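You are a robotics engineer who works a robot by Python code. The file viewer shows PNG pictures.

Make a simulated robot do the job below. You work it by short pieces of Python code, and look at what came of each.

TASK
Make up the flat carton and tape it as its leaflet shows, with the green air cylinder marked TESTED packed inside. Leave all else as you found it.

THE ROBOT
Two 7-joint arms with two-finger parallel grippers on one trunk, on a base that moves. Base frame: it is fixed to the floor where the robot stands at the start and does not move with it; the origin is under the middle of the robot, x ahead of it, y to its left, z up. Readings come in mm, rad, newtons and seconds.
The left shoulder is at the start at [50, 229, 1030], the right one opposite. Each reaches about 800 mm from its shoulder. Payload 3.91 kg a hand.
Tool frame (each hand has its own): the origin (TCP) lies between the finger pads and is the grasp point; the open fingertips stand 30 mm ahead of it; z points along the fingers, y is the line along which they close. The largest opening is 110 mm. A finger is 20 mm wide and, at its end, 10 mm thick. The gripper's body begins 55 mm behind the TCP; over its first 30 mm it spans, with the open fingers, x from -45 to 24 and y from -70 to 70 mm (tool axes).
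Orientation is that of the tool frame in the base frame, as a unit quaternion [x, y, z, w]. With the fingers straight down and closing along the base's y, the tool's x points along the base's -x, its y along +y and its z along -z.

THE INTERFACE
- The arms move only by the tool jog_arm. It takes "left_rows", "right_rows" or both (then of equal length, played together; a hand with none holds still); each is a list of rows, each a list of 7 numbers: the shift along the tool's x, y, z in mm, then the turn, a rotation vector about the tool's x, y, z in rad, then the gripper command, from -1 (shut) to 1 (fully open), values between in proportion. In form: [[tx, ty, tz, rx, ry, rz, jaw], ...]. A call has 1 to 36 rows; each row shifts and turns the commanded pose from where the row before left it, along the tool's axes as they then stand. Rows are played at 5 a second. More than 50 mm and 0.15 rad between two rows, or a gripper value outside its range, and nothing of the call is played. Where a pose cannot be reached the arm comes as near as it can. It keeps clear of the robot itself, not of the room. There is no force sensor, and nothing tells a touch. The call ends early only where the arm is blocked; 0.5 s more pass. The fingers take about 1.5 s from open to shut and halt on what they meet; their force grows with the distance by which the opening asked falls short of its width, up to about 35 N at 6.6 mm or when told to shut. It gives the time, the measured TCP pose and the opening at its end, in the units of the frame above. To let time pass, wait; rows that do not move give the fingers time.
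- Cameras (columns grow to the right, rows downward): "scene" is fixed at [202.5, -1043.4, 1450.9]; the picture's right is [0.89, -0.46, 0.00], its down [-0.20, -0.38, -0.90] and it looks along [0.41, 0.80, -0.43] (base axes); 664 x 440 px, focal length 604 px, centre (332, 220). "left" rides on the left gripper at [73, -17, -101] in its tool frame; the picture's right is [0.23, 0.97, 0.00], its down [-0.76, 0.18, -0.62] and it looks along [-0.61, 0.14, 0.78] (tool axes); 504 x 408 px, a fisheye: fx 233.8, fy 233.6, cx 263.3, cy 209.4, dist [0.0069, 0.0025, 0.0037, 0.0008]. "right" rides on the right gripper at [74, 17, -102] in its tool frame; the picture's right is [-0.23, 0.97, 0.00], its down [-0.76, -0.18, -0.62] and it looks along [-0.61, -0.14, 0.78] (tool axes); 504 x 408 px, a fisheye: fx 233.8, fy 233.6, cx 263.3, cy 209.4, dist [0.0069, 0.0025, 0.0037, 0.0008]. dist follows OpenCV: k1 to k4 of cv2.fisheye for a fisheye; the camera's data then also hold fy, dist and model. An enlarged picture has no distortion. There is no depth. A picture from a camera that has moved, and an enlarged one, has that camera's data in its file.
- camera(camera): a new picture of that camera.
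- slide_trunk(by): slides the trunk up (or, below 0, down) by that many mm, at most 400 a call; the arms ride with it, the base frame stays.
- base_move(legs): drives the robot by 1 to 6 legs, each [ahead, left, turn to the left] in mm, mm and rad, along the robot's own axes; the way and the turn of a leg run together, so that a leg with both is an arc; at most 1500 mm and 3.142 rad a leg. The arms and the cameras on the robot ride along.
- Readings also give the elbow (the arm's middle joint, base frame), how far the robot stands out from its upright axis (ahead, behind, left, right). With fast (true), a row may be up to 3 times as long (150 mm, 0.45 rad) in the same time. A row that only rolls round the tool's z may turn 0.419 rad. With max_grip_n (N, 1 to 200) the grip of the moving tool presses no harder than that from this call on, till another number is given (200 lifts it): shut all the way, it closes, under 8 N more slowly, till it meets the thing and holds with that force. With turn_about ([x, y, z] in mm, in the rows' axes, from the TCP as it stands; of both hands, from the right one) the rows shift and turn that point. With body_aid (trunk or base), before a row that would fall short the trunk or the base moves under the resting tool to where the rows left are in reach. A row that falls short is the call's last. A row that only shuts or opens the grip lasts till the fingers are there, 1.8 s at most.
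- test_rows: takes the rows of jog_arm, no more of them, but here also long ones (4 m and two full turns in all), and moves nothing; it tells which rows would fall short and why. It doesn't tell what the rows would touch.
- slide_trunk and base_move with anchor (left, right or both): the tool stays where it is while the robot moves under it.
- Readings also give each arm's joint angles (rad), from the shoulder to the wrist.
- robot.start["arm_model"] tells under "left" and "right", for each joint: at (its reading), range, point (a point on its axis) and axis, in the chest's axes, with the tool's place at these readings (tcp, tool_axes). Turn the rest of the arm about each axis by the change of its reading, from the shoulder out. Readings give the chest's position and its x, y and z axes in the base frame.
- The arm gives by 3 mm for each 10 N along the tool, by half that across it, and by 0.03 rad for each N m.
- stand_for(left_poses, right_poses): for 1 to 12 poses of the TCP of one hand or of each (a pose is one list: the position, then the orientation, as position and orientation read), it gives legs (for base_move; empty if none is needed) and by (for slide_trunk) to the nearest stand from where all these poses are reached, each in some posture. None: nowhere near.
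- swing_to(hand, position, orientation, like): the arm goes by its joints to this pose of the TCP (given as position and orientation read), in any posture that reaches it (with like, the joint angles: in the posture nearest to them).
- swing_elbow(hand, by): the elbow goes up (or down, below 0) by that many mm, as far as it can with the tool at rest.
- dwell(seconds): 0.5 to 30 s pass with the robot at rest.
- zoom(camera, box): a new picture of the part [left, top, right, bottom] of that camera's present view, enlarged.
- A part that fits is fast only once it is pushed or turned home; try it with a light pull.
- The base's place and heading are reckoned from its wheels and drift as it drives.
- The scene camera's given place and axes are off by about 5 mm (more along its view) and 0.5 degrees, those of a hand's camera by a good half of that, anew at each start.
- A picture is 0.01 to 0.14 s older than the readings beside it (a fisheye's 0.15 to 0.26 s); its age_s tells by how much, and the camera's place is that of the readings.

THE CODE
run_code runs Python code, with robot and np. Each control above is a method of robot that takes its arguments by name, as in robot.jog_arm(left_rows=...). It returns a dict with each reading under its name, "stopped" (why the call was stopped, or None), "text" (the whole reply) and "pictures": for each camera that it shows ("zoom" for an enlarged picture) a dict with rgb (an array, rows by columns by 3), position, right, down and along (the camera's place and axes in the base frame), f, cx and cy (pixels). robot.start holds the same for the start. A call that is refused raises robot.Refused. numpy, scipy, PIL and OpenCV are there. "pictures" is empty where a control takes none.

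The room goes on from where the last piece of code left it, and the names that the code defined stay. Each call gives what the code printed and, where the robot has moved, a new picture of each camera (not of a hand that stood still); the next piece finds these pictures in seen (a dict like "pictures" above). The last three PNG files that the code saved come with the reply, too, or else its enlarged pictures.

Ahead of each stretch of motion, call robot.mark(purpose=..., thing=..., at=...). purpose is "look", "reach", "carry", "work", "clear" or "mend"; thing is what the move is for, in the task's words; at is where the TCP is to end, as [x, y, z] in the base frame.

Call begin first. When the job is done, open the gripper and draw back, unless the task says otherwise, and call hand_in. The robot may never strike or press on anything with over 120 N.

Request:
begin()

```text
The code runs in /workdir/runs/start0.
clock: 0.0
left_position: [478.6, 19.5, 987.9]
left_orientation: [0.0, 1.0, 0.0, -0.001]
left_finger_gap: 110.0
left_joint angles: [1.827, 0.23, -1.461, 1.361, -1.358, 1.782, -1.974]
left_elbow: [344.3, 283.4, 1109.7]
right_position: [374.0, -301.3, 1040.2]
right_orientation: [-0.001, 1.0, 0.0, 0.0]
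right_finger_gap: 110.0
right_joint angles: [-0.253, 2.265, 0.557, 1.901, -0.869, 1.539, -2.536]
right_elbow: [119.6, -462.3, 1226.7]
trunk travel left (down, up): [-250.0, 253.0]
robot x, y, heading: [-0.9, 0.3, -0.004]
stands out: [523.0, 295.0, 343.0, 535.0]
chest position: [0.2, -0.3, 1031.4]
chest axes: [[1.0, 0.0, 0.0], [0.0, 1.0, 0.0], [0.0, 0.0, 1.0]]
at 0 s; pictures: scene, right, left
```

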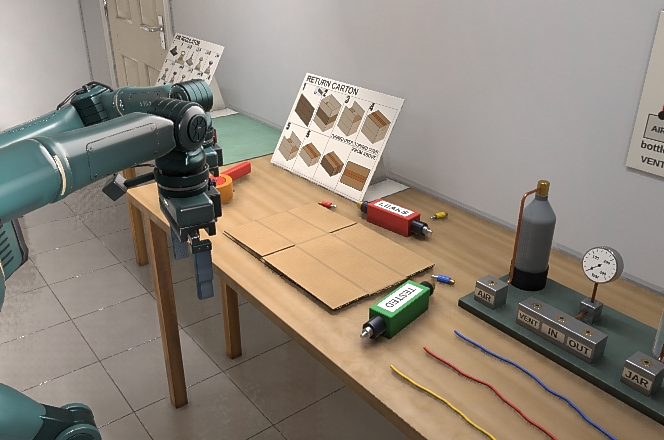

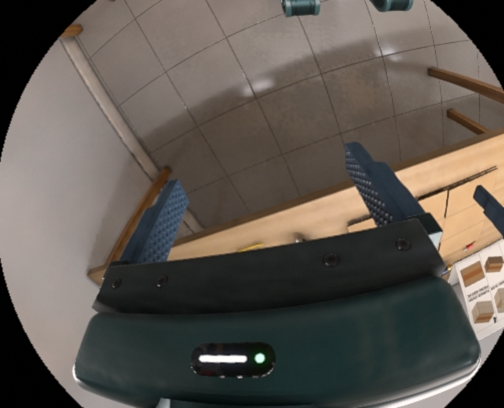

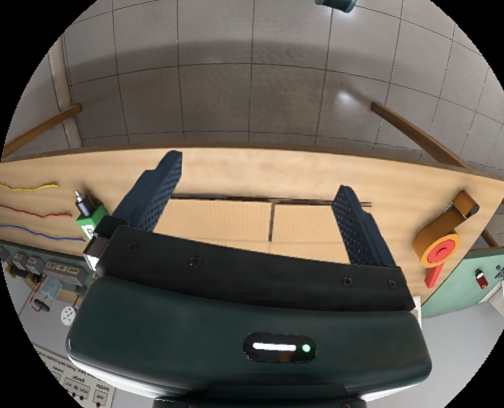

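```python
import cv2, json
from PIL import Image
print({k:v for k,v in robot.start.items() if k not in('pictures','text')})
def save(p,name,scale=1):
    im=Image.fromarray(p['rgb'] if isinstance(p,dict) else p)
    if scale!=1: im=im.resize((int(im.width*scale),int(im.height*scale)),Image.LANCZOS)
    im.save(name)
r=robot.zoom(camera='scene',box=[265,65,415,210]); print(r['text']); save(r['pictures']['zoom'],'a.png')
print({k:v for k,v in r['pictures']['zoom'].items() if k!='rgb'})
r=robot.zoom(camera='scene',box=[210,170,460,350]); save(r['pictures']['zoom'],'b.png')
r=robot.zoom(camera='left',box=[395,170,504,300]); save(r['pictures']['zoom'],'c.png')
```

```text
{'stopped': None, 'clock': 0.0, 'left_position': [478.6, 19.5, 987.9], 'left_orientation': [0.0, 1.0, 0.0, -0.001], 'left_finger_gap': 110.0, 'left_joint angles': [1.827, 0.23, -1.461, 1.361, -1.358, 1.782, -1.974], 'left_elbow': [344.3, 283.4, 1109.7], 'right_position': [374.0, -301.3, 1040.2], 'right_orientation': [-0.001, 1.0, 0.0, 0.0], 'right_finger_gap': 110.0, 'right_joint angles': [-0.253, 2.265, 0.557, 1.901, -0.869, 1.539, -2.536], 'right_elbow': [119.6, -462.3, 1226.7], 'trunk travel left (down, up)': [-250.0, 253.0], 'robot x, y, heading': [-0.9, 0.3, -0.004], 'stands out': [523.0, 295.0, 343.0, 535.0], 'chest position': [0.2, -0.3, 1031.4], 'chest axes': [[1.0, 0.0, 0.0], [0.0, 1.0, 0.0], [0.0, 0.0, 1.0]], 'arm_model': {'left': {'at': [1.82719, 0.23091, -1.46171, 1.36223, -1.35734, 1.78285, -1.97362], 'range': [[-1.15192, 2.96706], [-0.40143, 2.56563], [-2.56563, 2.56563], [0.03491, 2.51327], [-2.86234, 2.86234], [-2.00713, 2.00713], [-3.00197, 3.00197]], 'point': [[50.0, 164.6, 0.0], [50.0, 229.0, 0.0], [137.6, 250.3, 22.9], [345.8, 280.6, 79.8], [400.2, 202.8, 104.1], [478.4, 19.3, 147.1], [478.4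, 19.3, 92.1]], 'axis': [[0.0, -1.0, 0.0], [-0.2535, 0.0, 0.9673], [-0.9416, -0.2289, -0.2468], [0.2761, -0.106, -0.9553], [-0.3834, 0.8993, -0.2106], [0.9198, 0.3923, 0.0006], [-0.0007, -0.0001, 1.0]], 'slides': [False, False, False, False, False, False, False], 'tcp': [478.5, 19.3, -42.9], 'tool_axes': [[-1.0, -0.0003, -0.0007], [-0.0003, 1.0, 0.0001], [0.0007, 0.0001, -1.0]]}, 'right': {'at': [-0.25377, 2.26596, 0.55728, 1.90066, -0.86935, 1.54025, -2.53596], 'range': [[-1.15192, 2.96706], [-0.40143, 2.56563], [-2.56563, 2.56563], [0.03491, 2.51327], [-2.86234, 2.86234], [-2.00713, 2.00713], [-3.00197, 3.00197]], 'point': [[50.0, -164.6, 0.0], [50.0, -229.0, 0.0], [65.0, -300.4, 57.7], [118.3, -460.3, 195.8], [206.2, -418.0, 205.8], [373.8, -301.9, 199.6], [373.8, -301.8, 144.6]], 'axis': [[0.0, -1.0, 0.0], [-0.968, 0.0, 0.2511], [0.1608, -0.768, 0.62], [-0.3483, 0.5436, 0.7637], [0.8216, 0.5692, -0.0304], [-0.5695, 0.822, 0.0002], [0.0, 0.0003, -1.0]], 'slides': [False, False, False, False, False, False, False], 'tcp': [373.8, -301.8, 9.6], 'tool_axes': [[-1.0, -0.0002, 0.0], [-0.0002, 1.0, 0.0003], [0.0, 0.0003, -1.0]]}}}
3.03 times; it has an f, cx and cy of its own
{'position': array([  202.5, -1043.4,  1450.9]), 'right': array([ 0.8886, -0.4586,  0.    ]), 'down': array([-0.1958, -0.3794, -0.9043]), 'along': array([ 0.4147,  0.8035, -0.427 ]), 'f': 1834.2, 'cx': 307.7, 'cy': 470.3, 'age_s': 0.071}
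at 0 s; pictures: a.png, b.png, c.png
```

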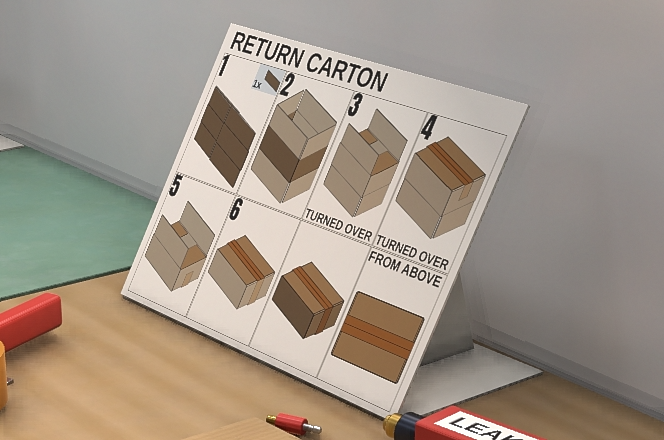

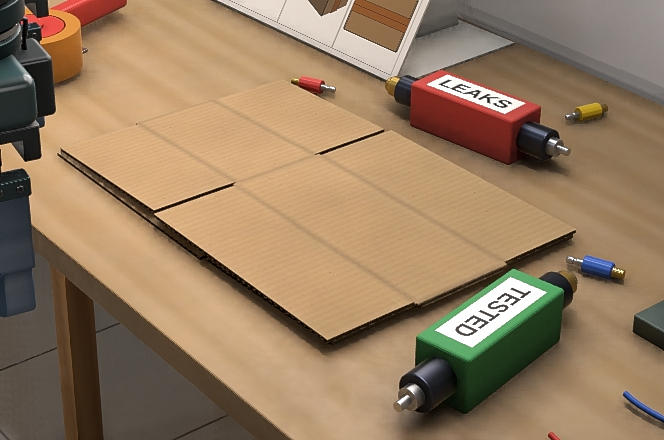

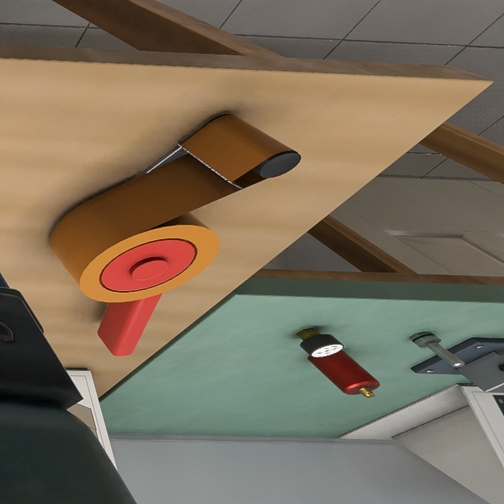

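```python
r=robot.zoom(camera='scene',box=[290,78,365,150]); save(r['pictures']['zoom'],'a.png',1.5)
r=robot.zoom(camera='scene',box=[330,88,405,158]); save(r['pictures']['zoom'],'b.png',1.5)
r=robot.zoom(camera='scene',box=[272,120,380,200]); save(r['pictures']['zoom'],'c.png',1.7)
```

```text
at 0 s; pictures: a.png, b.png, c.png
```

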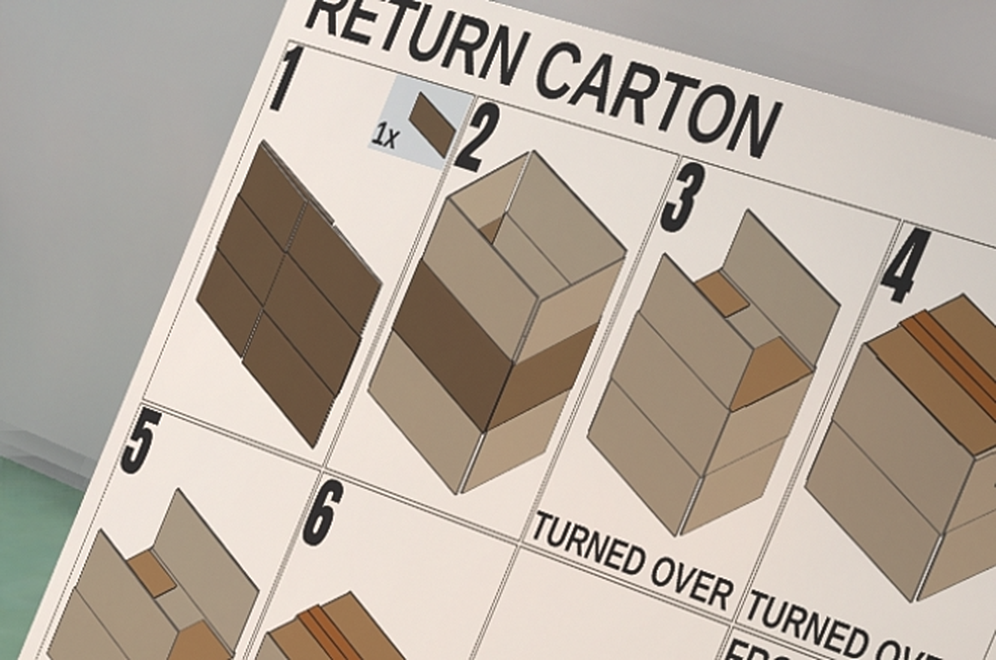

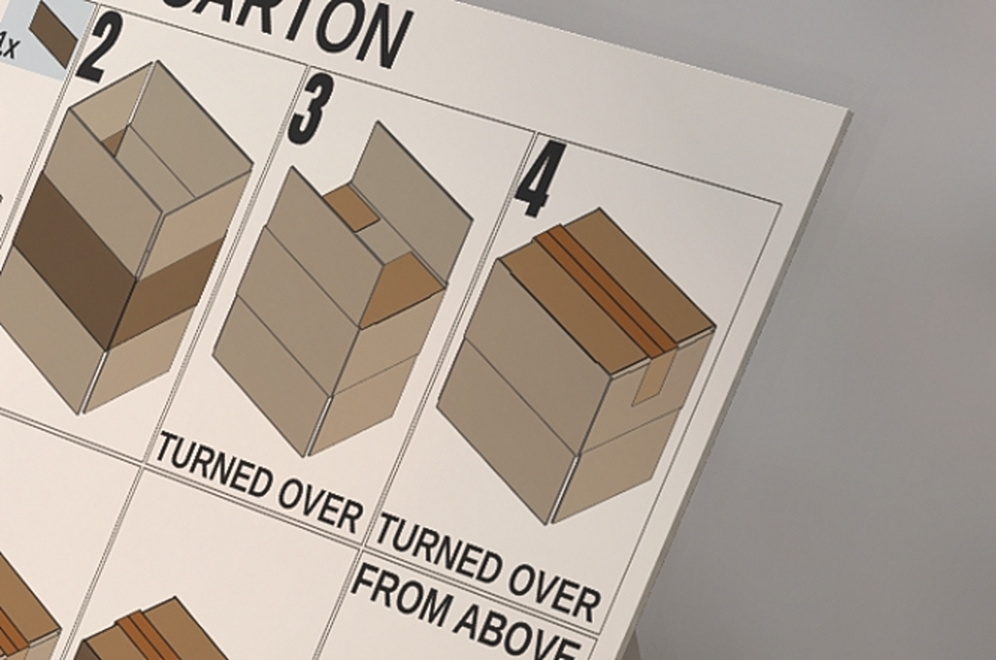

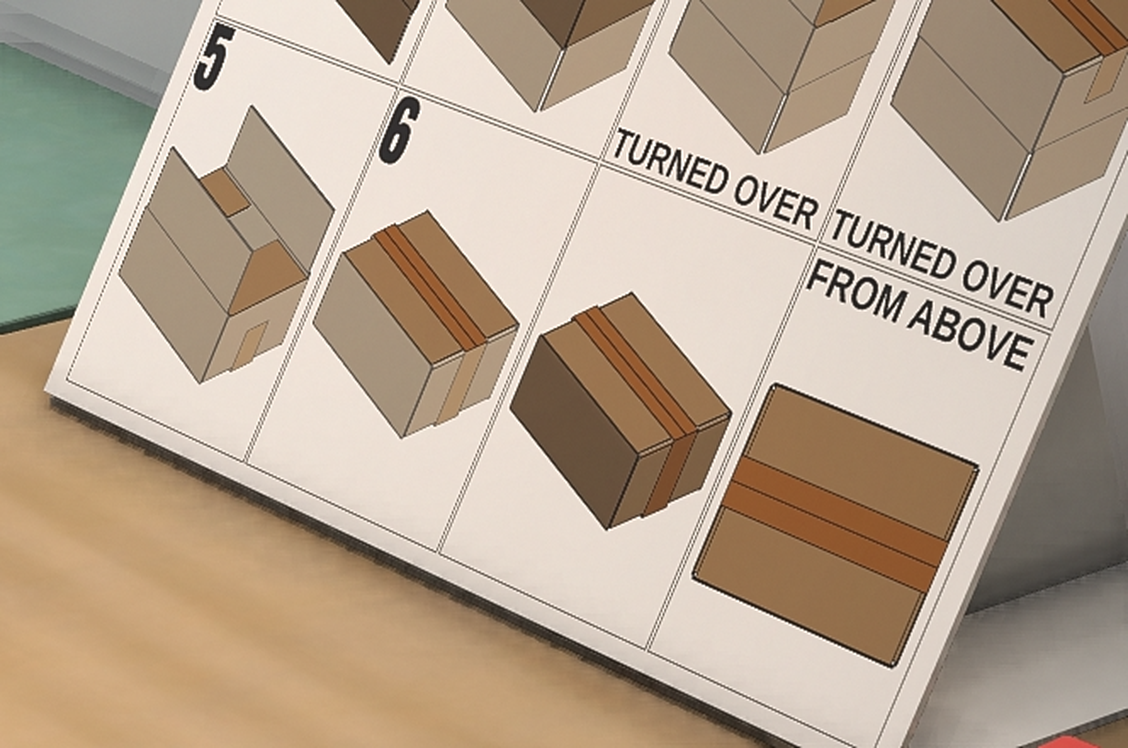

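```python
P0=robot.start['pictures']
for k,p in P0.items(): print(k,{a:b for a,b in p.items() if a!='rgb'})
Z={}
def zoom(cam,box,name=None,scale=1):
    r=robot.zoom(camera=cam,box=[int(round(b)) for b in box]); p=r['pictures']['zoom']
    if name: save(p,name+'.png',scale); Z[name]=p
    return p
zoom('scene',[205,140,290,215],'a',1.5)
zoom('left',[150,150,390,270],'b',2)
zoom('left',[405,180,490,295],'c',2)
```

```text
scene {'position': array([  202.5, -1043.4,  1450.9]), 'right': array([ 0.8886, -0.4586,  0.    ]), 'down': array([-0.1958, -0.3794, -0.9043]), 'along': array([ 0.4147,  0.8035, -0.427 ]), 'f': 604.4, 'cx': 332.0, 'cy': 220.0, 'age_s': 0.071}
right {'position': array([ 301.4, -284.8, 1140.8]), 'right': array([ 2.270e-01,  9.739e-01, -1.000e-04]), 'down': array([ 0.7616, -0.1774,  0.6232]), 'along': array([ 0.6069, -0.1415, -0.782 ]), 'f': 233.8, 'cx': 263.3, 'cy': 209.4, 'fy': 233.6, 'dist': array([0.0069, 0.0025, 0.0037, 0.0008]), 'model': 'fisheye', 'age_s': 0.211}
left {'position': array([ 406.3,    3.7, 1089. ]), 'right': array([-0.226 ,  0.9741, -0.001 ]), 'down': array([0.7614, 0.1774, 0.6234]), 'along': array([ 0.6075,  0.1401, -0.7819]), 'f': 233.8, 'cx': 263.3, 'cy': 209.4, 'fy': 233.6, 'dist': array([0.0069, 0.0025, 0.0037, 0.0008]), 'model': 'fisheye', 'age_s': 0.237}
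at 0 s; pictures: a.png, b.png, c.png
```

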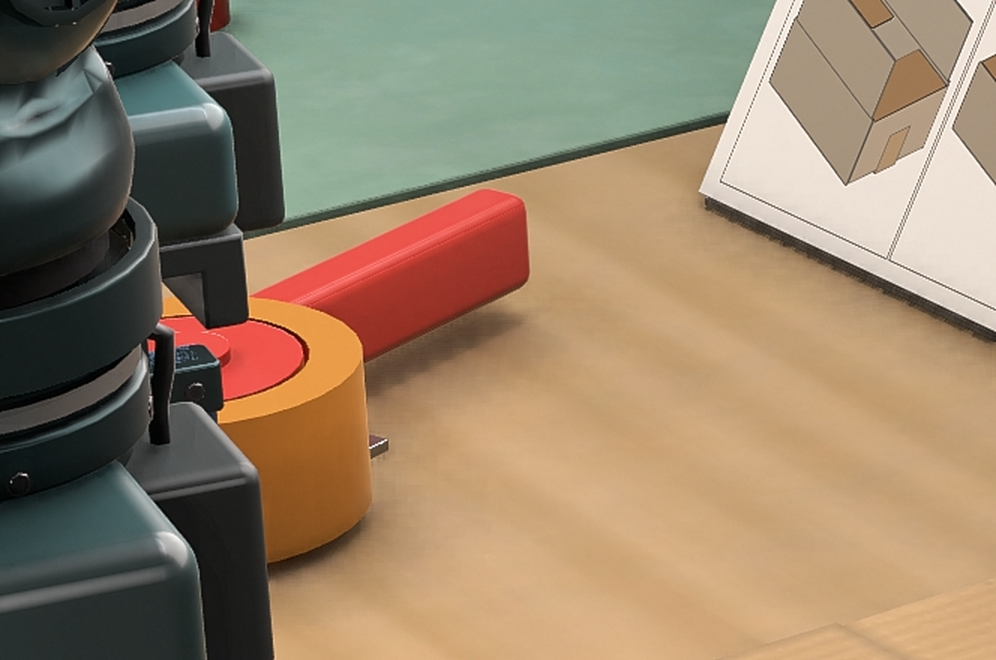

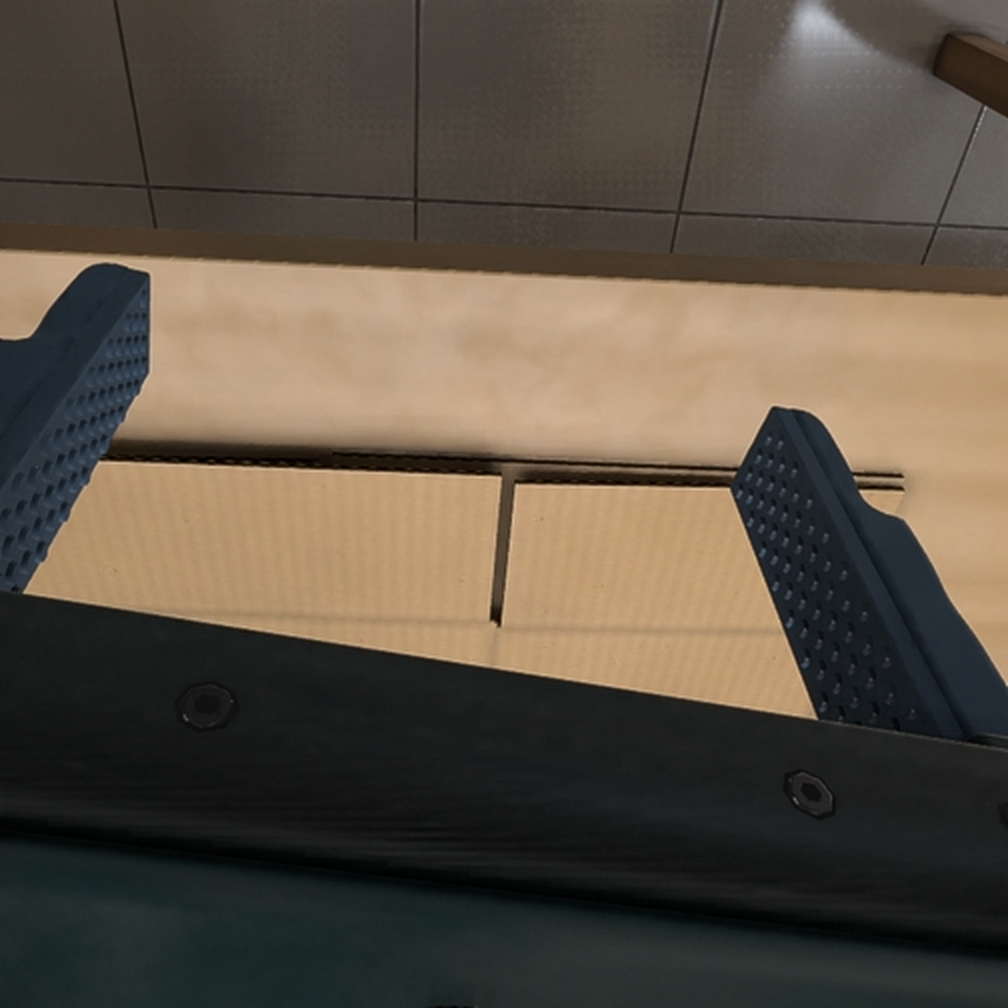

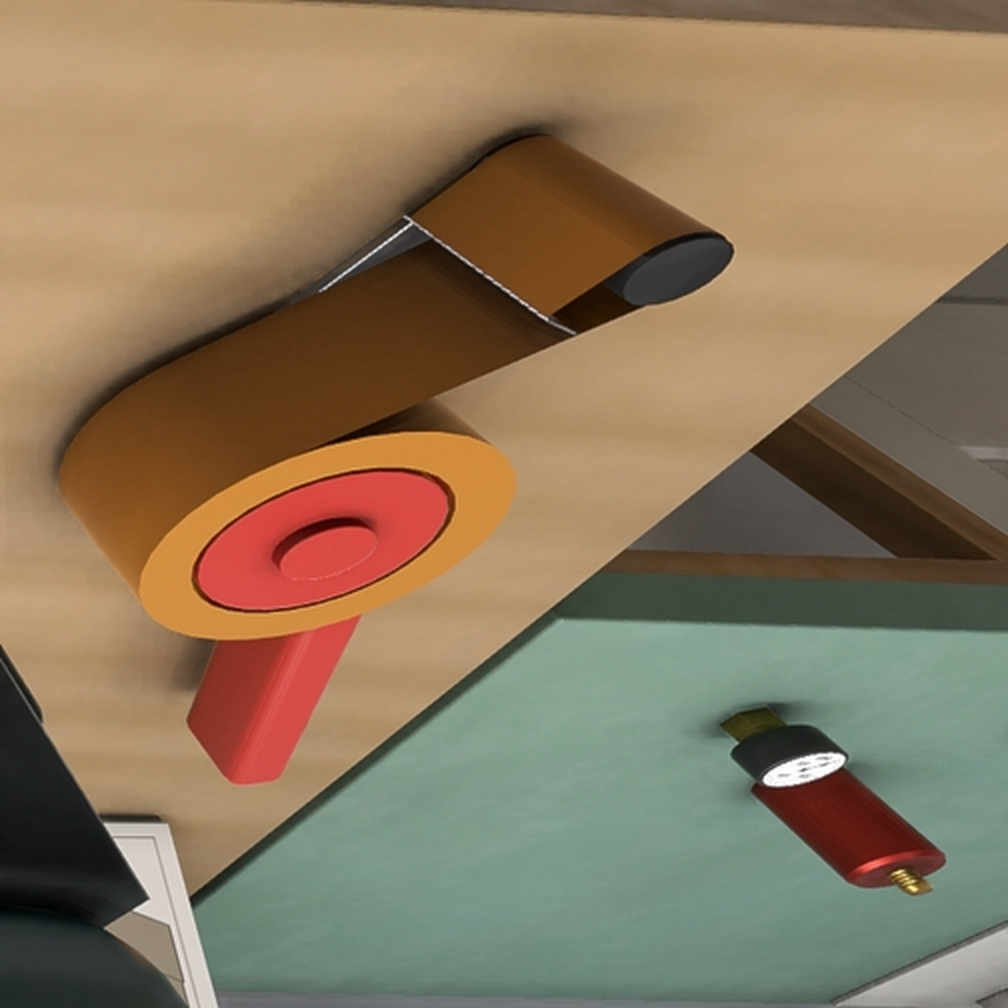

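```python
from scipy.spatial.transform import Rotation as Rot
from scipy.optimize import least_squares
def ray(p,u,v):
    if p.get('model')=='fisheye':
        K=np.array([[p['f'],0,p['cx']],[0,p['fy'],p['cy']],[0,0,1.]])
        xd=(u-p['cx'])/p['f']; yd=(v-p['cy'])/p['fy']; td=np.hypot(xd,yd); k=p['dist']; t=td
        for _ in range(20):
            t=td/(1+k[0]*t**2+k[1]*t**4+k[2]*t**6+k[3]*t**8)
        s=np.sin(t)/max(td,1e-9); d=np.array([xd*s,yd*s,np.cos(t)])
    else:
        d=np.array([(u-p['cx'])/p['f'],(v-p['cy'])/p['f'],1.])
    w=d[0]*np.array(p['right'])+d[1]*np.array(p['down'])+d[2]*np.array(p['along'])
    return np.array(p['position'],float),w/np.linalg.norm(w)
def proj(p,X):
    X=np.atleast_2d(np.array(X,float))-np.array(p['position'])
    x=X@np.array(p['right']);y=X@np.array(p['down']);z=X@np.array(p['along'])
    if p.get('model')=='fisheye':
        r=np.hypot(x,y);t=np.arctan2(r,z);k=p['dist']
        td=t*(1+k[0]*t**2+k[1]*t**4+k[2]*t**6+k[3]*t**8);s=td/np.maximum(r,1e-9)
        return np.stack([p['cx']+p['f']*x*s,p['cy']+p['fy']*y*s],1)
    return np.stack([p['cx']+p['f']*x/z,p['cy']+p['f']*y/z],1)
def onz(p,u,v,z,s=1):
    o,d=ray(p,u/s,v/s); return o+d*(z-o[2])/d[2]
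def onplane(p,u,v,n,c,s=1):
    o,d=ray(p,u/s,v/s); n=np.array(n,float); return o+d*(c-o@n)/(d@n)
def tri(*obs):
    A=np.zeros((3,3));b=np.zeros(3);R=[]
    for ob in obs:
        p,u,v=ob[:3]; s=ob[3] if len(ob)>3 else 1
        o,d=ray(p,u/s,v/s);M=np.eye(3)-np.outer(d,d);A+=M;b+=M@o;R.append((o,M))
    X=np.linalg.solve(A,b)
    return X.round(1),[round(float(np.linalg.norm(M@(X-o))),1) for o,M in R]
np.set_printoptions(suppress=True,precision=3,linewidth=150)
Lb=Z['b'];Lc=Z['c'];Sa=Z['a']
zoom('scene',[215,205,315,275],'a',1.5)
zoom('scene',[300,245,410,318],'b',1.5)
zoom('scene',[345,205,455,290],'c',1.5)
```

```text
at 0 s; pictures: a.png, b.png, c.png
```

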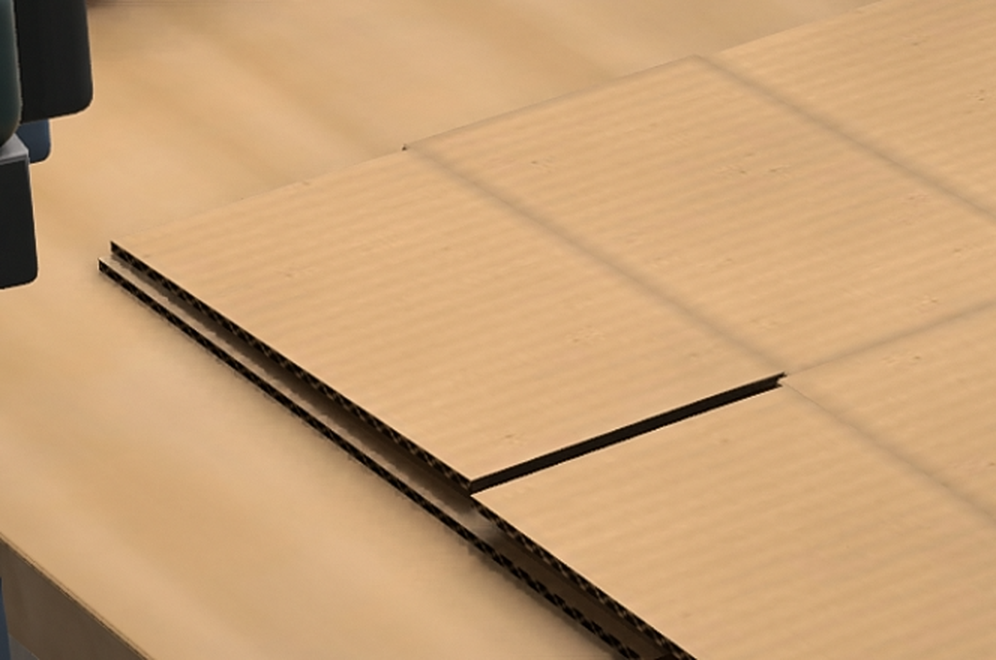

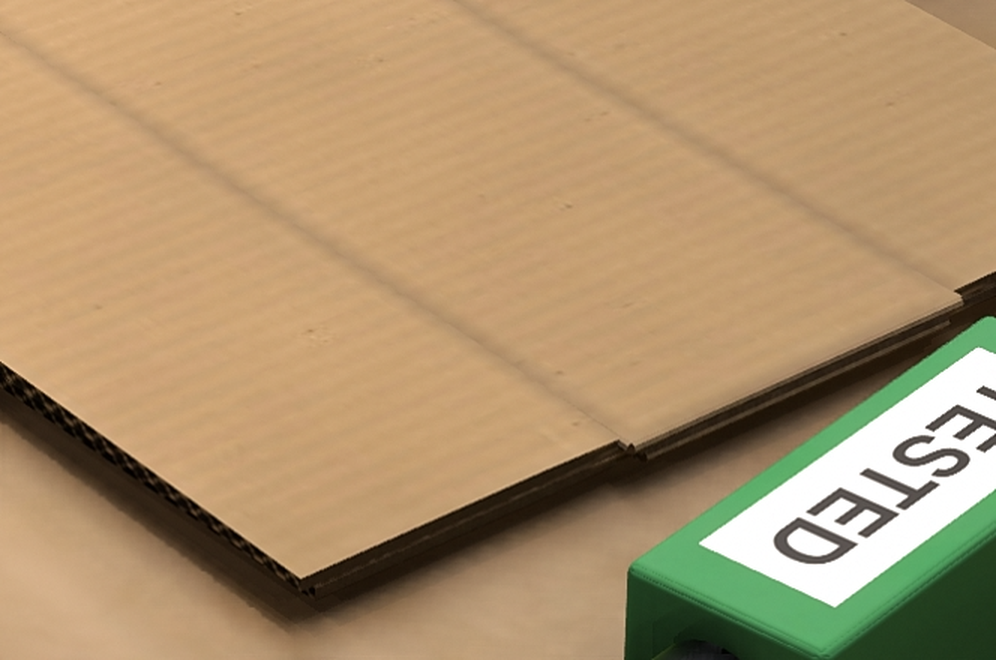

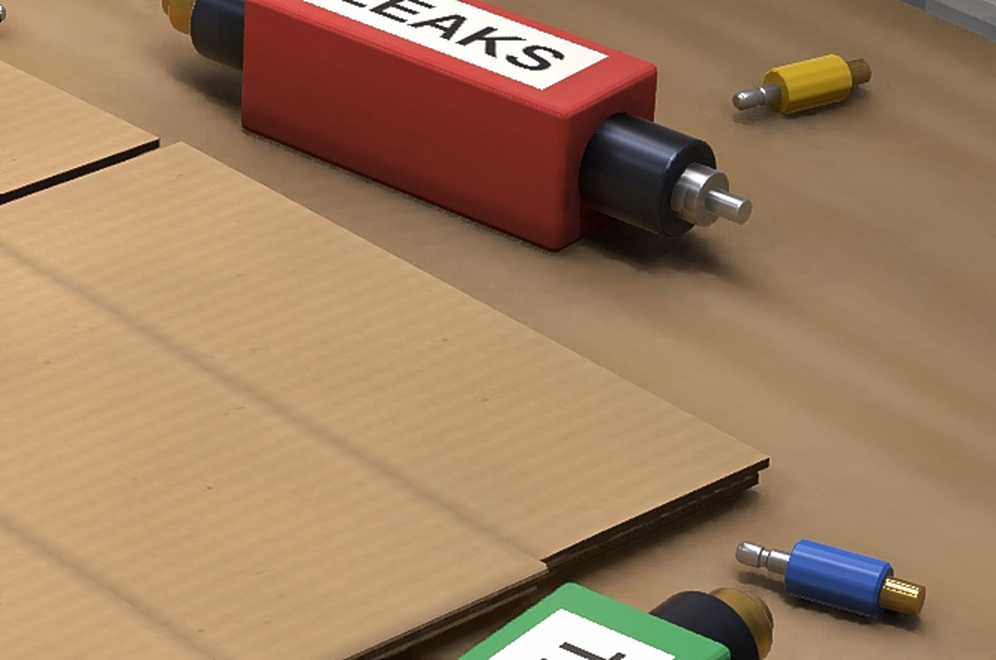

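```python
A,B,C=Z['a'],Z['b'],Z['c']
print('top left corner',tri((A,111,241,1.5),(Lb,904,490,2)))
print('bottom left corner',tri((A,98,259,1.5),(Lb,903,477,2)))
print('slot front left',tri((A,470,481,1.5),(Lb,514,484,2)))
print('slot front right',tri((A,472,494,1.5),(Lb,501,476,2)))
print('slot end',tri((A,781,380,1.5),(Lb,497,626,2)))
print('handle end top',tri((Sa,490,190,1.5),(Lc,280,780,2)))
zoom('scene',[115,160,215,230],'d',1.5)
zoom('scene',[280,175,380,245],'e',1.5)
zoom('left',[60,175,130,260],'f',2)
```

```text
top left corner (array([567. , 213.9, 819.7]), [4.0, 4.0])
bottom left corner (array([563.3, 213.1, 815.9]), [4.3, 4.3])
slot front left (array([605. ,  67.9, 812.1]), [3.2, 3.2])
slot front right (array([603. ,  62.1, 811.8]), [2.9, 2.9])
slot end (array([689.2,  81.9, 810.8]), [1.5, 1.5])
handle end top (array([726.2, 498.3, 865.9]), [6.2, 6.2])
at 0 s; pictures: d.png, e.png, f.png
```

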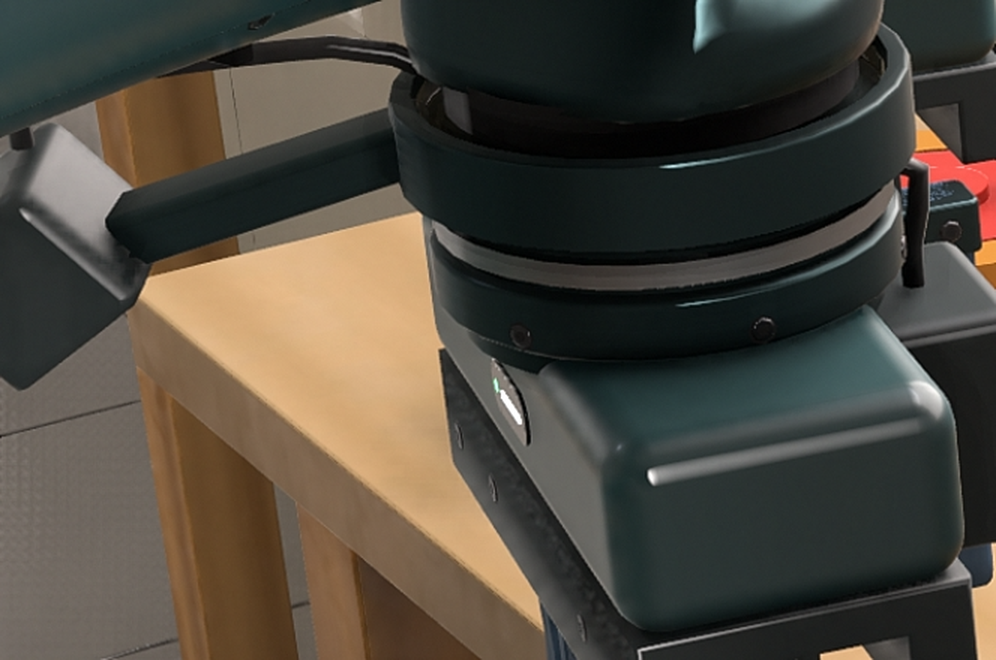

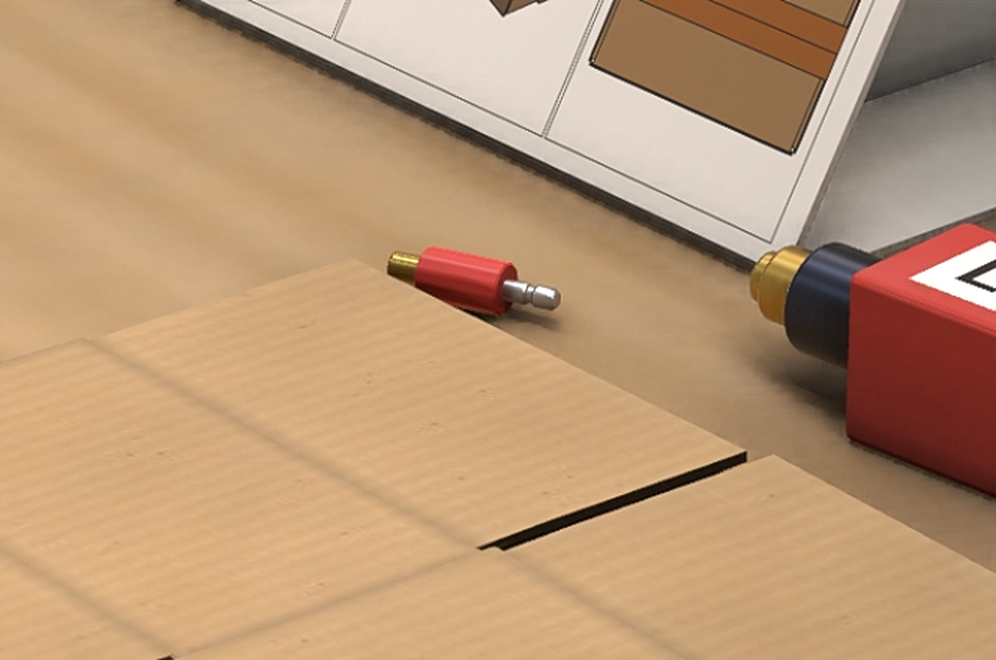

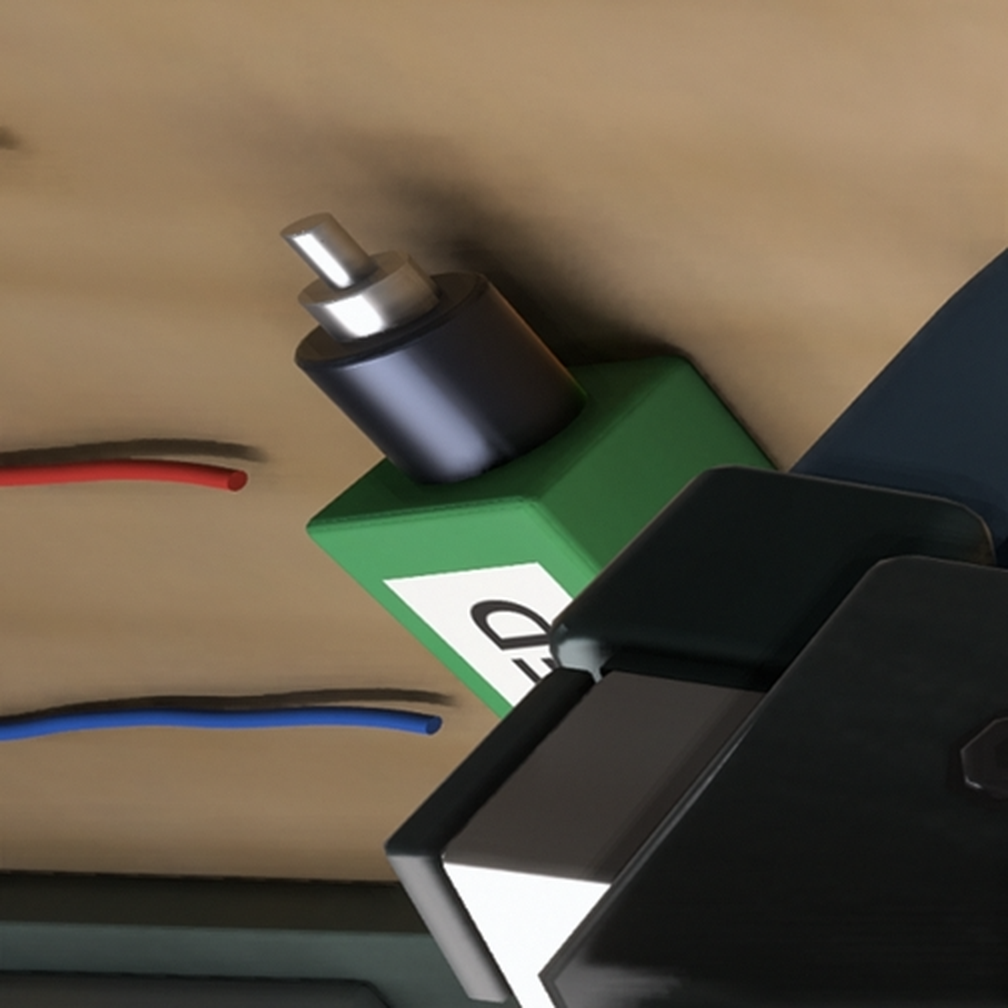

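```python
E=Z['e'];F=Z['f']
for z in (812,):
  for n,(p,u,v) in dict(FL=(A,111,241),wallFL=(A,404,147),wallBL=(A,697,56),BL=(E,355,260),slotF_l=(A,470,481),slotF_r=(A,472,494),slotFend=(A,781,380),slotBend=(E,490,548),slotB_l=(E,746,452),slotB_r=(E,774,455),FR=(B,302,579),wallFR=(B,632,445),wallBR=(B,960,296),BR=(C,769,458)).items():
    print(n,onz(p,u,v,z,1.5).round(1))
S=P0['scene']
zoom('scene',[355,268,465,345],'g',1.5)
zoom('scene',[350,300,550,440],'h',1.5)
print('table corner',tri((Z['d'],135,285,1.5),(P0['left'],503,178)))
```

```text
FL [566.8 224.7 812. ]
wallFL [652.5 243.  812. ]
wallBL [743.6 260.9 812. ]
BL [832.1 275.2 812. ]
slotF_l [601.3  64.6 812. ]
slotF_r [599.4  58.5 812. ]
slotFend [686.5  77.7 812. ]
slotBend [783.7  97.3 812. ]
slotB_l [868.2 116.6 812. ]
slotB_r [873.8 111.7 812. ]
FR [ 644.8 -191.9  812. ]
wallFR [ 732.4 -178.7  812. ]
wallBR [ 830.9 -158.5  812. ]
BR [ 917.8 -138.7  812. ]
table corner (array([409.7, 458.3, 852.3]), [21.7, 21.7])
at 0 s; pictures: g.png, h.png
```

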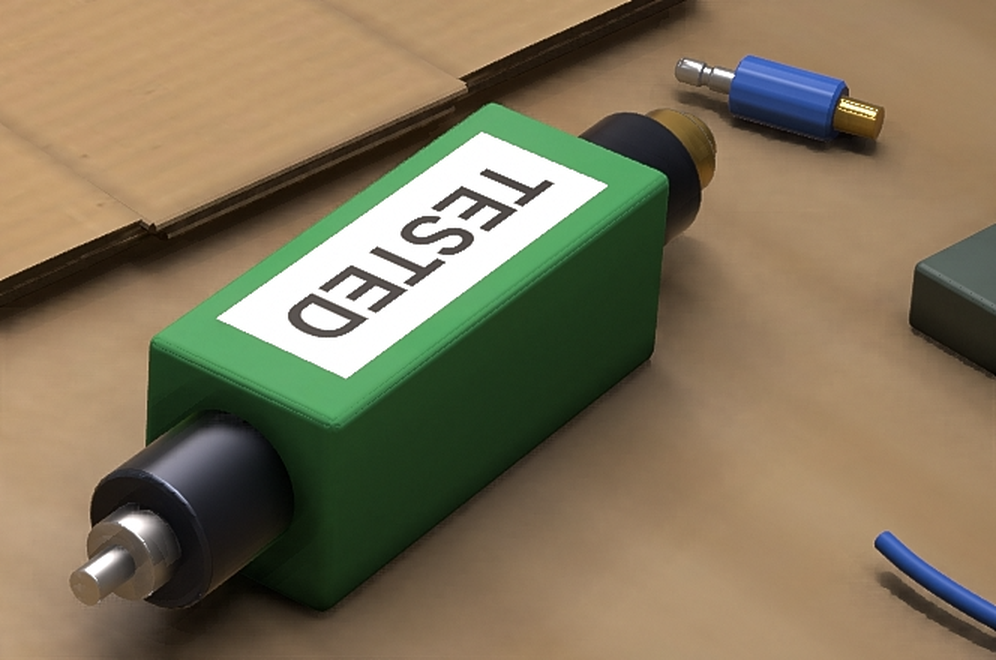

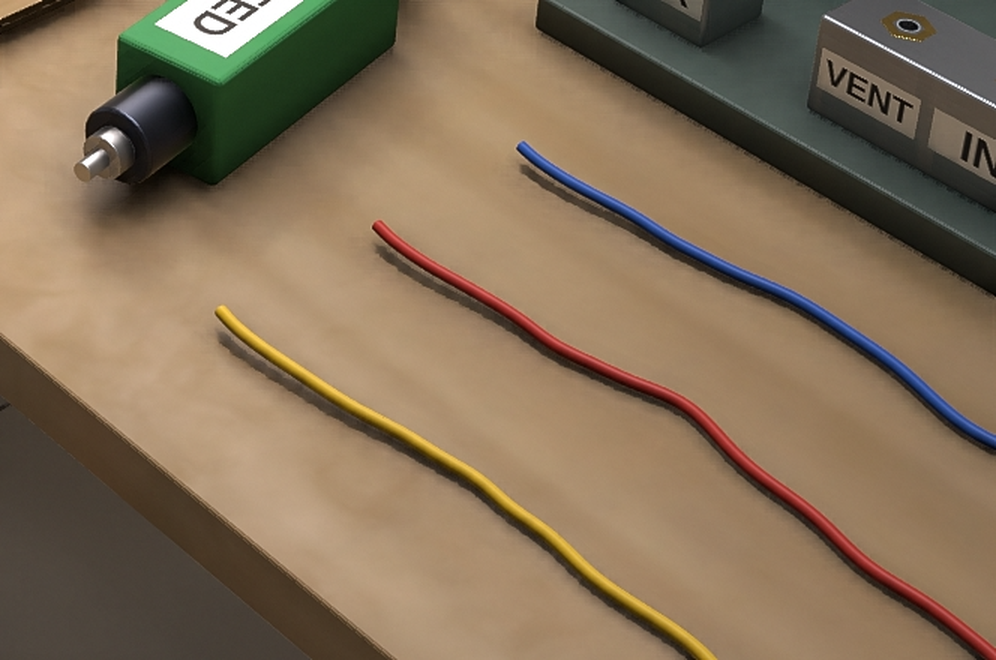

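```python
G,H=Z['g'],Z['h']
print('cyl tip',tri((G,85,587,1.5),(F,308,225,2)))
print('label c',tri((G,217,319,1.5),(F,537,564,2)),tri((G,346,378,1.5),(F,383,580,2)))
print('red end',tri((H,377,226,1.5),(F,238,481,2)),'blue',tri((H,521,148,1.5),(F,434,724,2)))
L0=P0['left']
for z in (800,):
    print('edge left cam',[onz(Lb,u,v,z,2).round(0) for u,v in[(0,250),(500,273),(1000,295)]])
    print('edge scene',onz(H,0,333,z,1.5),onz(H,398,660,z,1.5),onz(Z['d'],135,298,z,1.5),onz(A,0,533,z,1.5))
    print('corner left',onz(Z['c'],0,0,z) if 0 else '')
    print('left table end',onz(Lc,1008,250,z,2),onz(Lc,600,575,z,2))
    for n,(u,v) in dict(leafL=(272,163),leafR=(360,203),redA=(367,221),redB=(408,237),redplug=(327,208),blueplug=(443,283),yellowplug=(440,219),rig=(459,305),wall1=(400,183),wall2=(660,293),cylA=(391,338),cylB=(429,310)).items():
        print(n,onz(S,u,v,z).round(0))
    for n,(u,v,dz) in dict(roller=(680,268,55),rollerbase=(530,160,0),roll=(325,550,60),handle=(255,778,45)).items():
        print(n,onz(Lc,u,v,z+dz,2).round(0))
# top-down map
def ortho(p,z,x0,x1,y0,y1,res=1.0):
    xs=np.arange(x1,x0,-res);ys=np.arange(y1,y0,-res)
    Yg,Xg=np.meshgrid(ys,xs)
    uv=proj(p,np.stack([Xg.ravel(),Yg.ravel(),np.full(Xg.size,z)],1)).reshape(Xg.shape+(2,)).astype(np.float32)
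    im=cv2.remap(np.ascontiguousarray(p['rgb']),uv[...,0]-.5,uv[...,1]-.5,cv2.INTER_CUBIC)
    for x in range(int(np.ceil(x0/100))*100,int(x1),100):
        r_=int((x1-x)/res);cv2.line(im,(0,r_),(12,r_),(0,255,255),1);cv2.putText(im,str(x),(14,r_+4),0,.4,(0,255,255),1)
        for y in range(int(np.ceil(y0/100))*100,int(y1),100):
            cv2.drawMarker(im,(int((y1-y)/res),r_),(0,255,255),0,6,1)
    for y in range(int(np.ceil(y0/100))*100,int(y1),100):
        cv2.putText(im,str(y),(int((y1-y)/res)-12,12),0,.4,(0,255,255),1)
    return im
save(ortho(S,800,380,1250,-700,750,1.25),'a.png')
save(ortho(L0,800,380,900,-500,750,1.25),'b.png')
```

```text
cyl tip (array([ 655. , -285.3,  808.5]), [2.4, 2.4])
label c (array([ 708.4, -246.5,  834.6]), [1.4, 1.4]) (array([ 721.1, -277.6,  833.9]), [1.0, 1.0])
red end (array([ 748.2, -344.6,  790.6]), [1.7, 1.7]) blue (array([ 825.2, -330.9,  791.1]), [0.8, 0.8])
edge left cam [array([ 560., -127.,  800.]), array([529.,  43., 800.]), array([497., 218., 800.])]
edge scene [ 585.75 -345.39  800.  ] [ 620.649 -533.806  800.   ] [408.662 610.77  800.   ] [502.066 112.123 800.   ]
corner left 
left table end [498.169 596.697 800.   ] [652.71  626.055 800.   ]
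leafL [860. 642. 800.]
leafR [950. 242. 800.]
redA [910. 136. 800.]
redB [952.  14. 800.]
redplug [857. 253. 800.]
blueplug [ 899. -195.  800.]
yellowplug [1080.   61.  800.]
rig [ 877. -276.  800.]
wall1 [1125.  314.  800.]
wall2 [1263. -426.  800.]
cylA [ 702. -305.  800.]
cylB [ 815. -263.  800.]
roller [503. 412. 855.]
rollerbase [504. 427. 800.]
roll [610. 406. 860.]
handle [747. 519. 845.]
at 0 s; pictures: a.png, b.png
```

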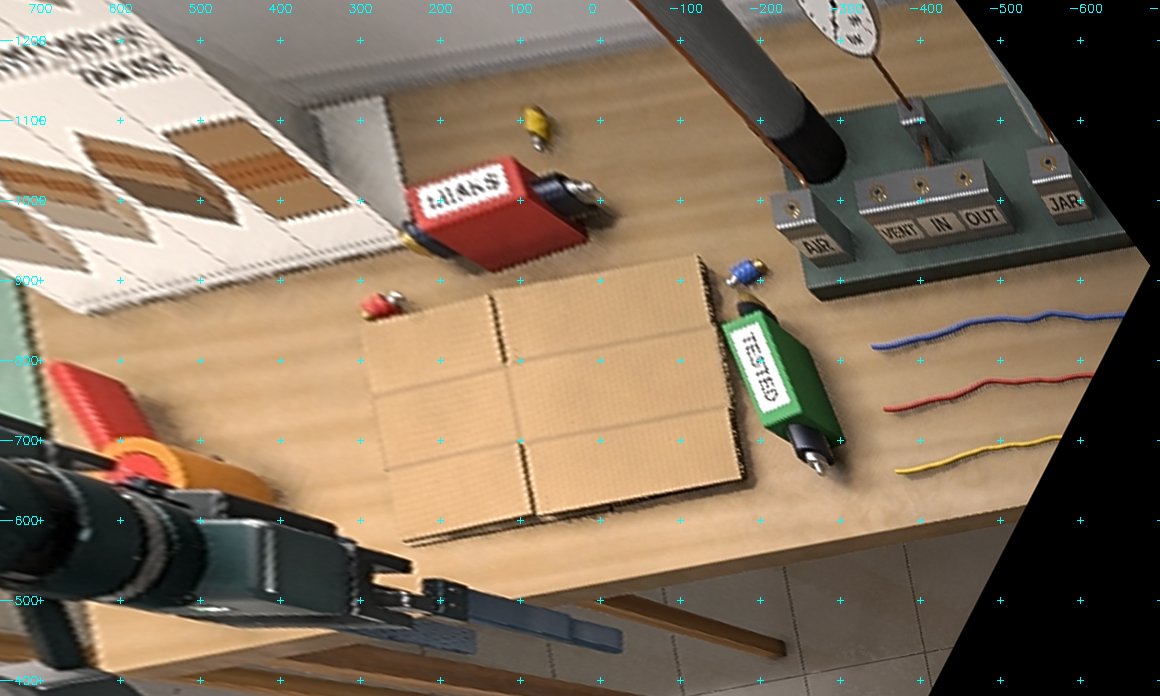

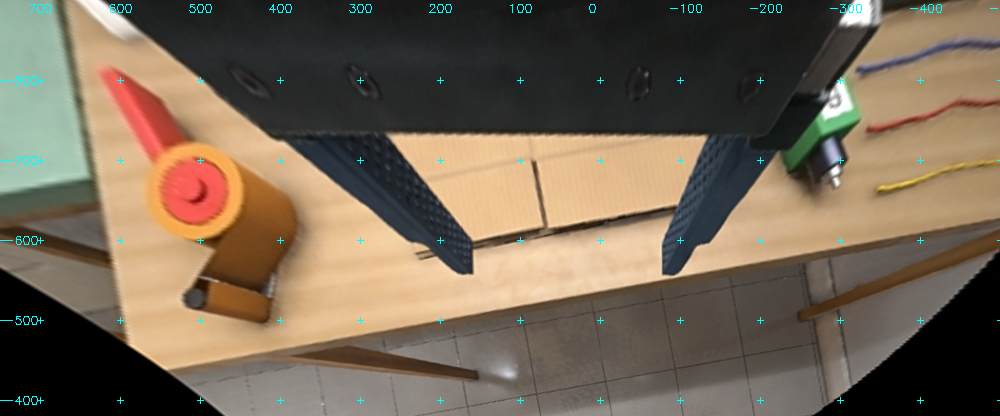

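```python
zoom('scene',[0,190,260,440],'a',1.3)
zoom('left',[230,0,400,110],'b',1.5)
zoom('right',[250,0,440,100],'c',1.5)
print('legs',onz(S,181,406,0),onz(S,235,357,0),onz(S,140,264,0))
R0=P0['right']
print('wheels',onz(R0,302,14,50),onz(R0,393,10,50),onz(L0,340,10,50))
print('leg',onz(R0,430,72,0),onz(R0,448,113,0),onz(R0,68,33,0))
```

```text
legs [474.952 605.037   0.   ] [725.27  772.815   0.   ] [ 550.375 1669.685    0.   ]
wheels [162.77  -85.846  50.   ] [164.032 345.192  50.   ] [132.319 258.981  50.   ]
leg [481.211 578.363   0.   ] [726.566 731.591   0.   ] [ -222.046 -1232.384     0.   ]
at 0 s; pictures: a.png, b.png, c.png
```

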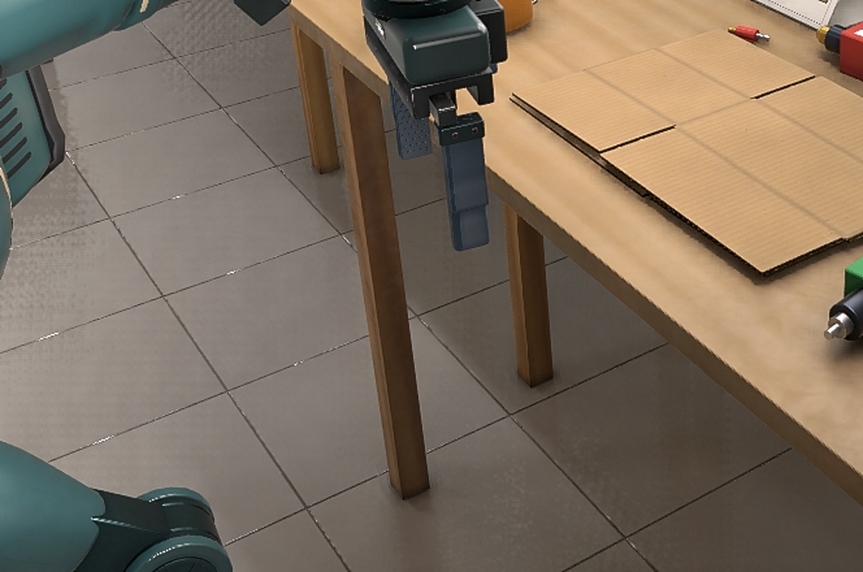

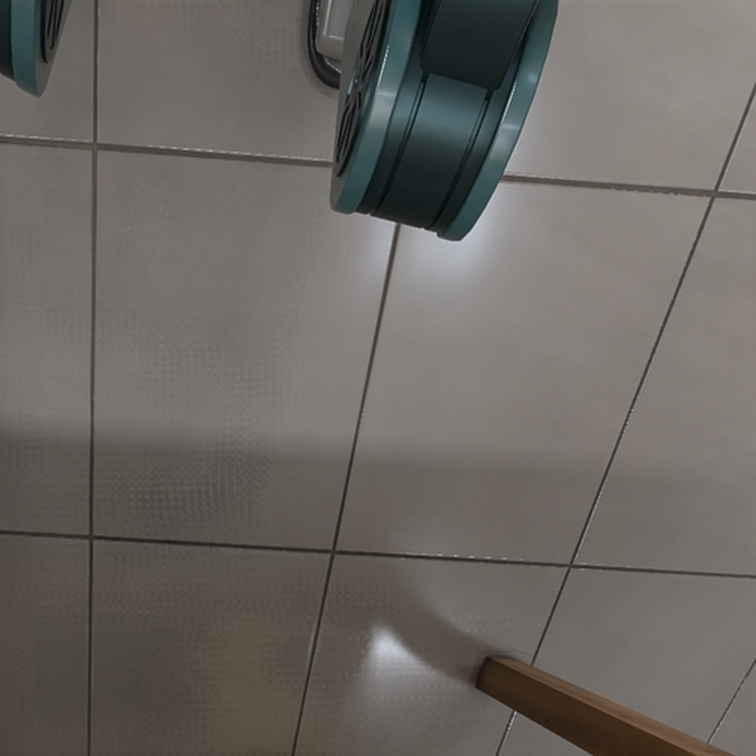

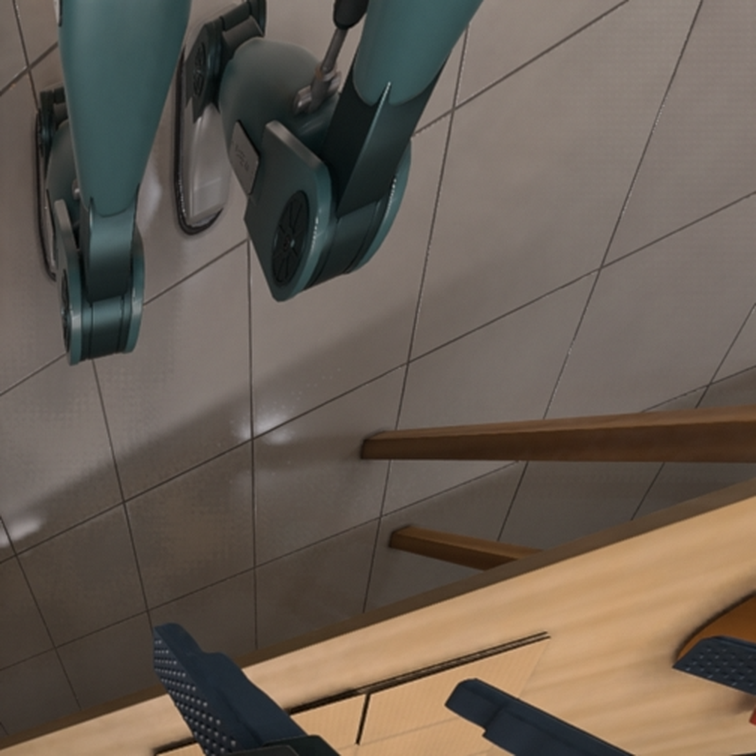

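```python
ST=dict(robot.start)
def upd(r,show=True):
    for k,v in r.items():
        if k not in('pictures','text'): ST[k]=v
    if r.get('stopped'): print('STOPPED:',r['stopped'])
    return r
robot.mark(purpose='reach',thing='flat carton',at=[720,130,988])
r=upd(robot.base_move(legs=[[262,0,0.186]]))
print(r['text'])
```

```text
clock: 2.1
left_position: [734.9, 127.1, 986.5]
left_orientation: [-0.089, 0.996, 0.0, 0.0]
left_finger_gap: 110.0
left_joint angles: [1.827, 0.23, -1.461, 1.363, -1.358, 1.782, -1.974]
left_elbow: [556.3, 359.8, 1110.3]
right_position: [688.3, -206.8, 1040.4]
right_orientation: [-0.09, 0.996, 0.0, 0.0]
right_finger_gap: 110.0
right_joint angles: [-0.253, 2.265, 0.557, 1.901, -0.869, 1.539, -2.536]
right_elbow: [465.1, -409.6, 1225.0]
trunk travel left (down, up): [-250.0, 253.0]
robot x, y, heading: [268.9, 21.5, 0.181]
stands out: [524.0, 295.0, 343.0, 535.0]
chest position: [267.3, 24.1, 1030.4]
chest axes: [[0.984, 0.1781, -0.0003], [-0.1781, 0.984, 0.0], [0.0003, 0.0, 1.0]]
at 2 s; pictures: scene, right, left
```

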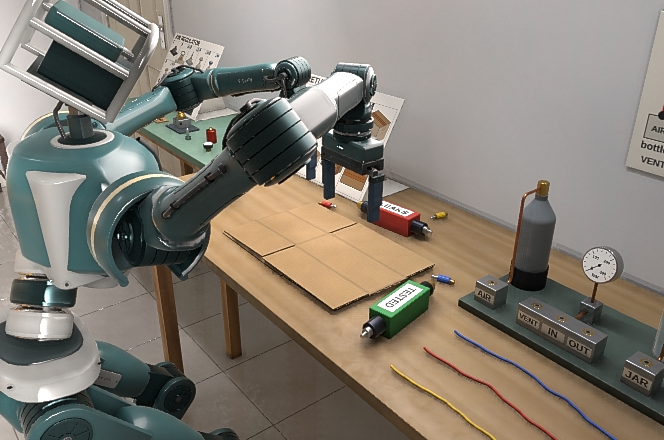

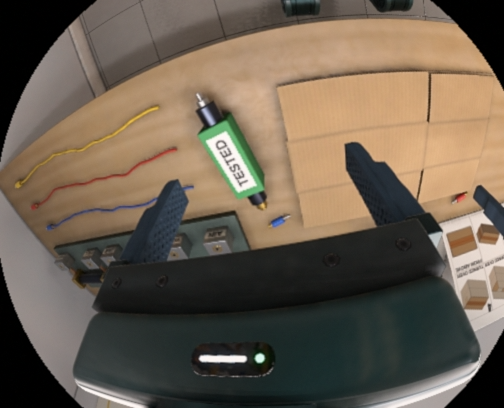

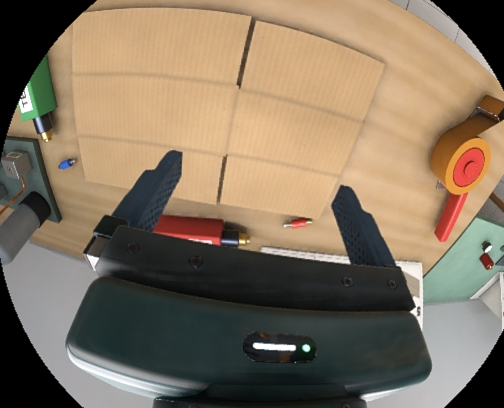

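```python
P1=dict(seen); ST1=dict(ST)
zoom('left',[50,0,270,220],'l1',2)
zoom('left',[205,5,425,235],'l2',2)
zoom('right',[255,55,445,245],'r1',2)
```

```text
at 2 s; pictures: l1.png, l2.png, r1.png
```

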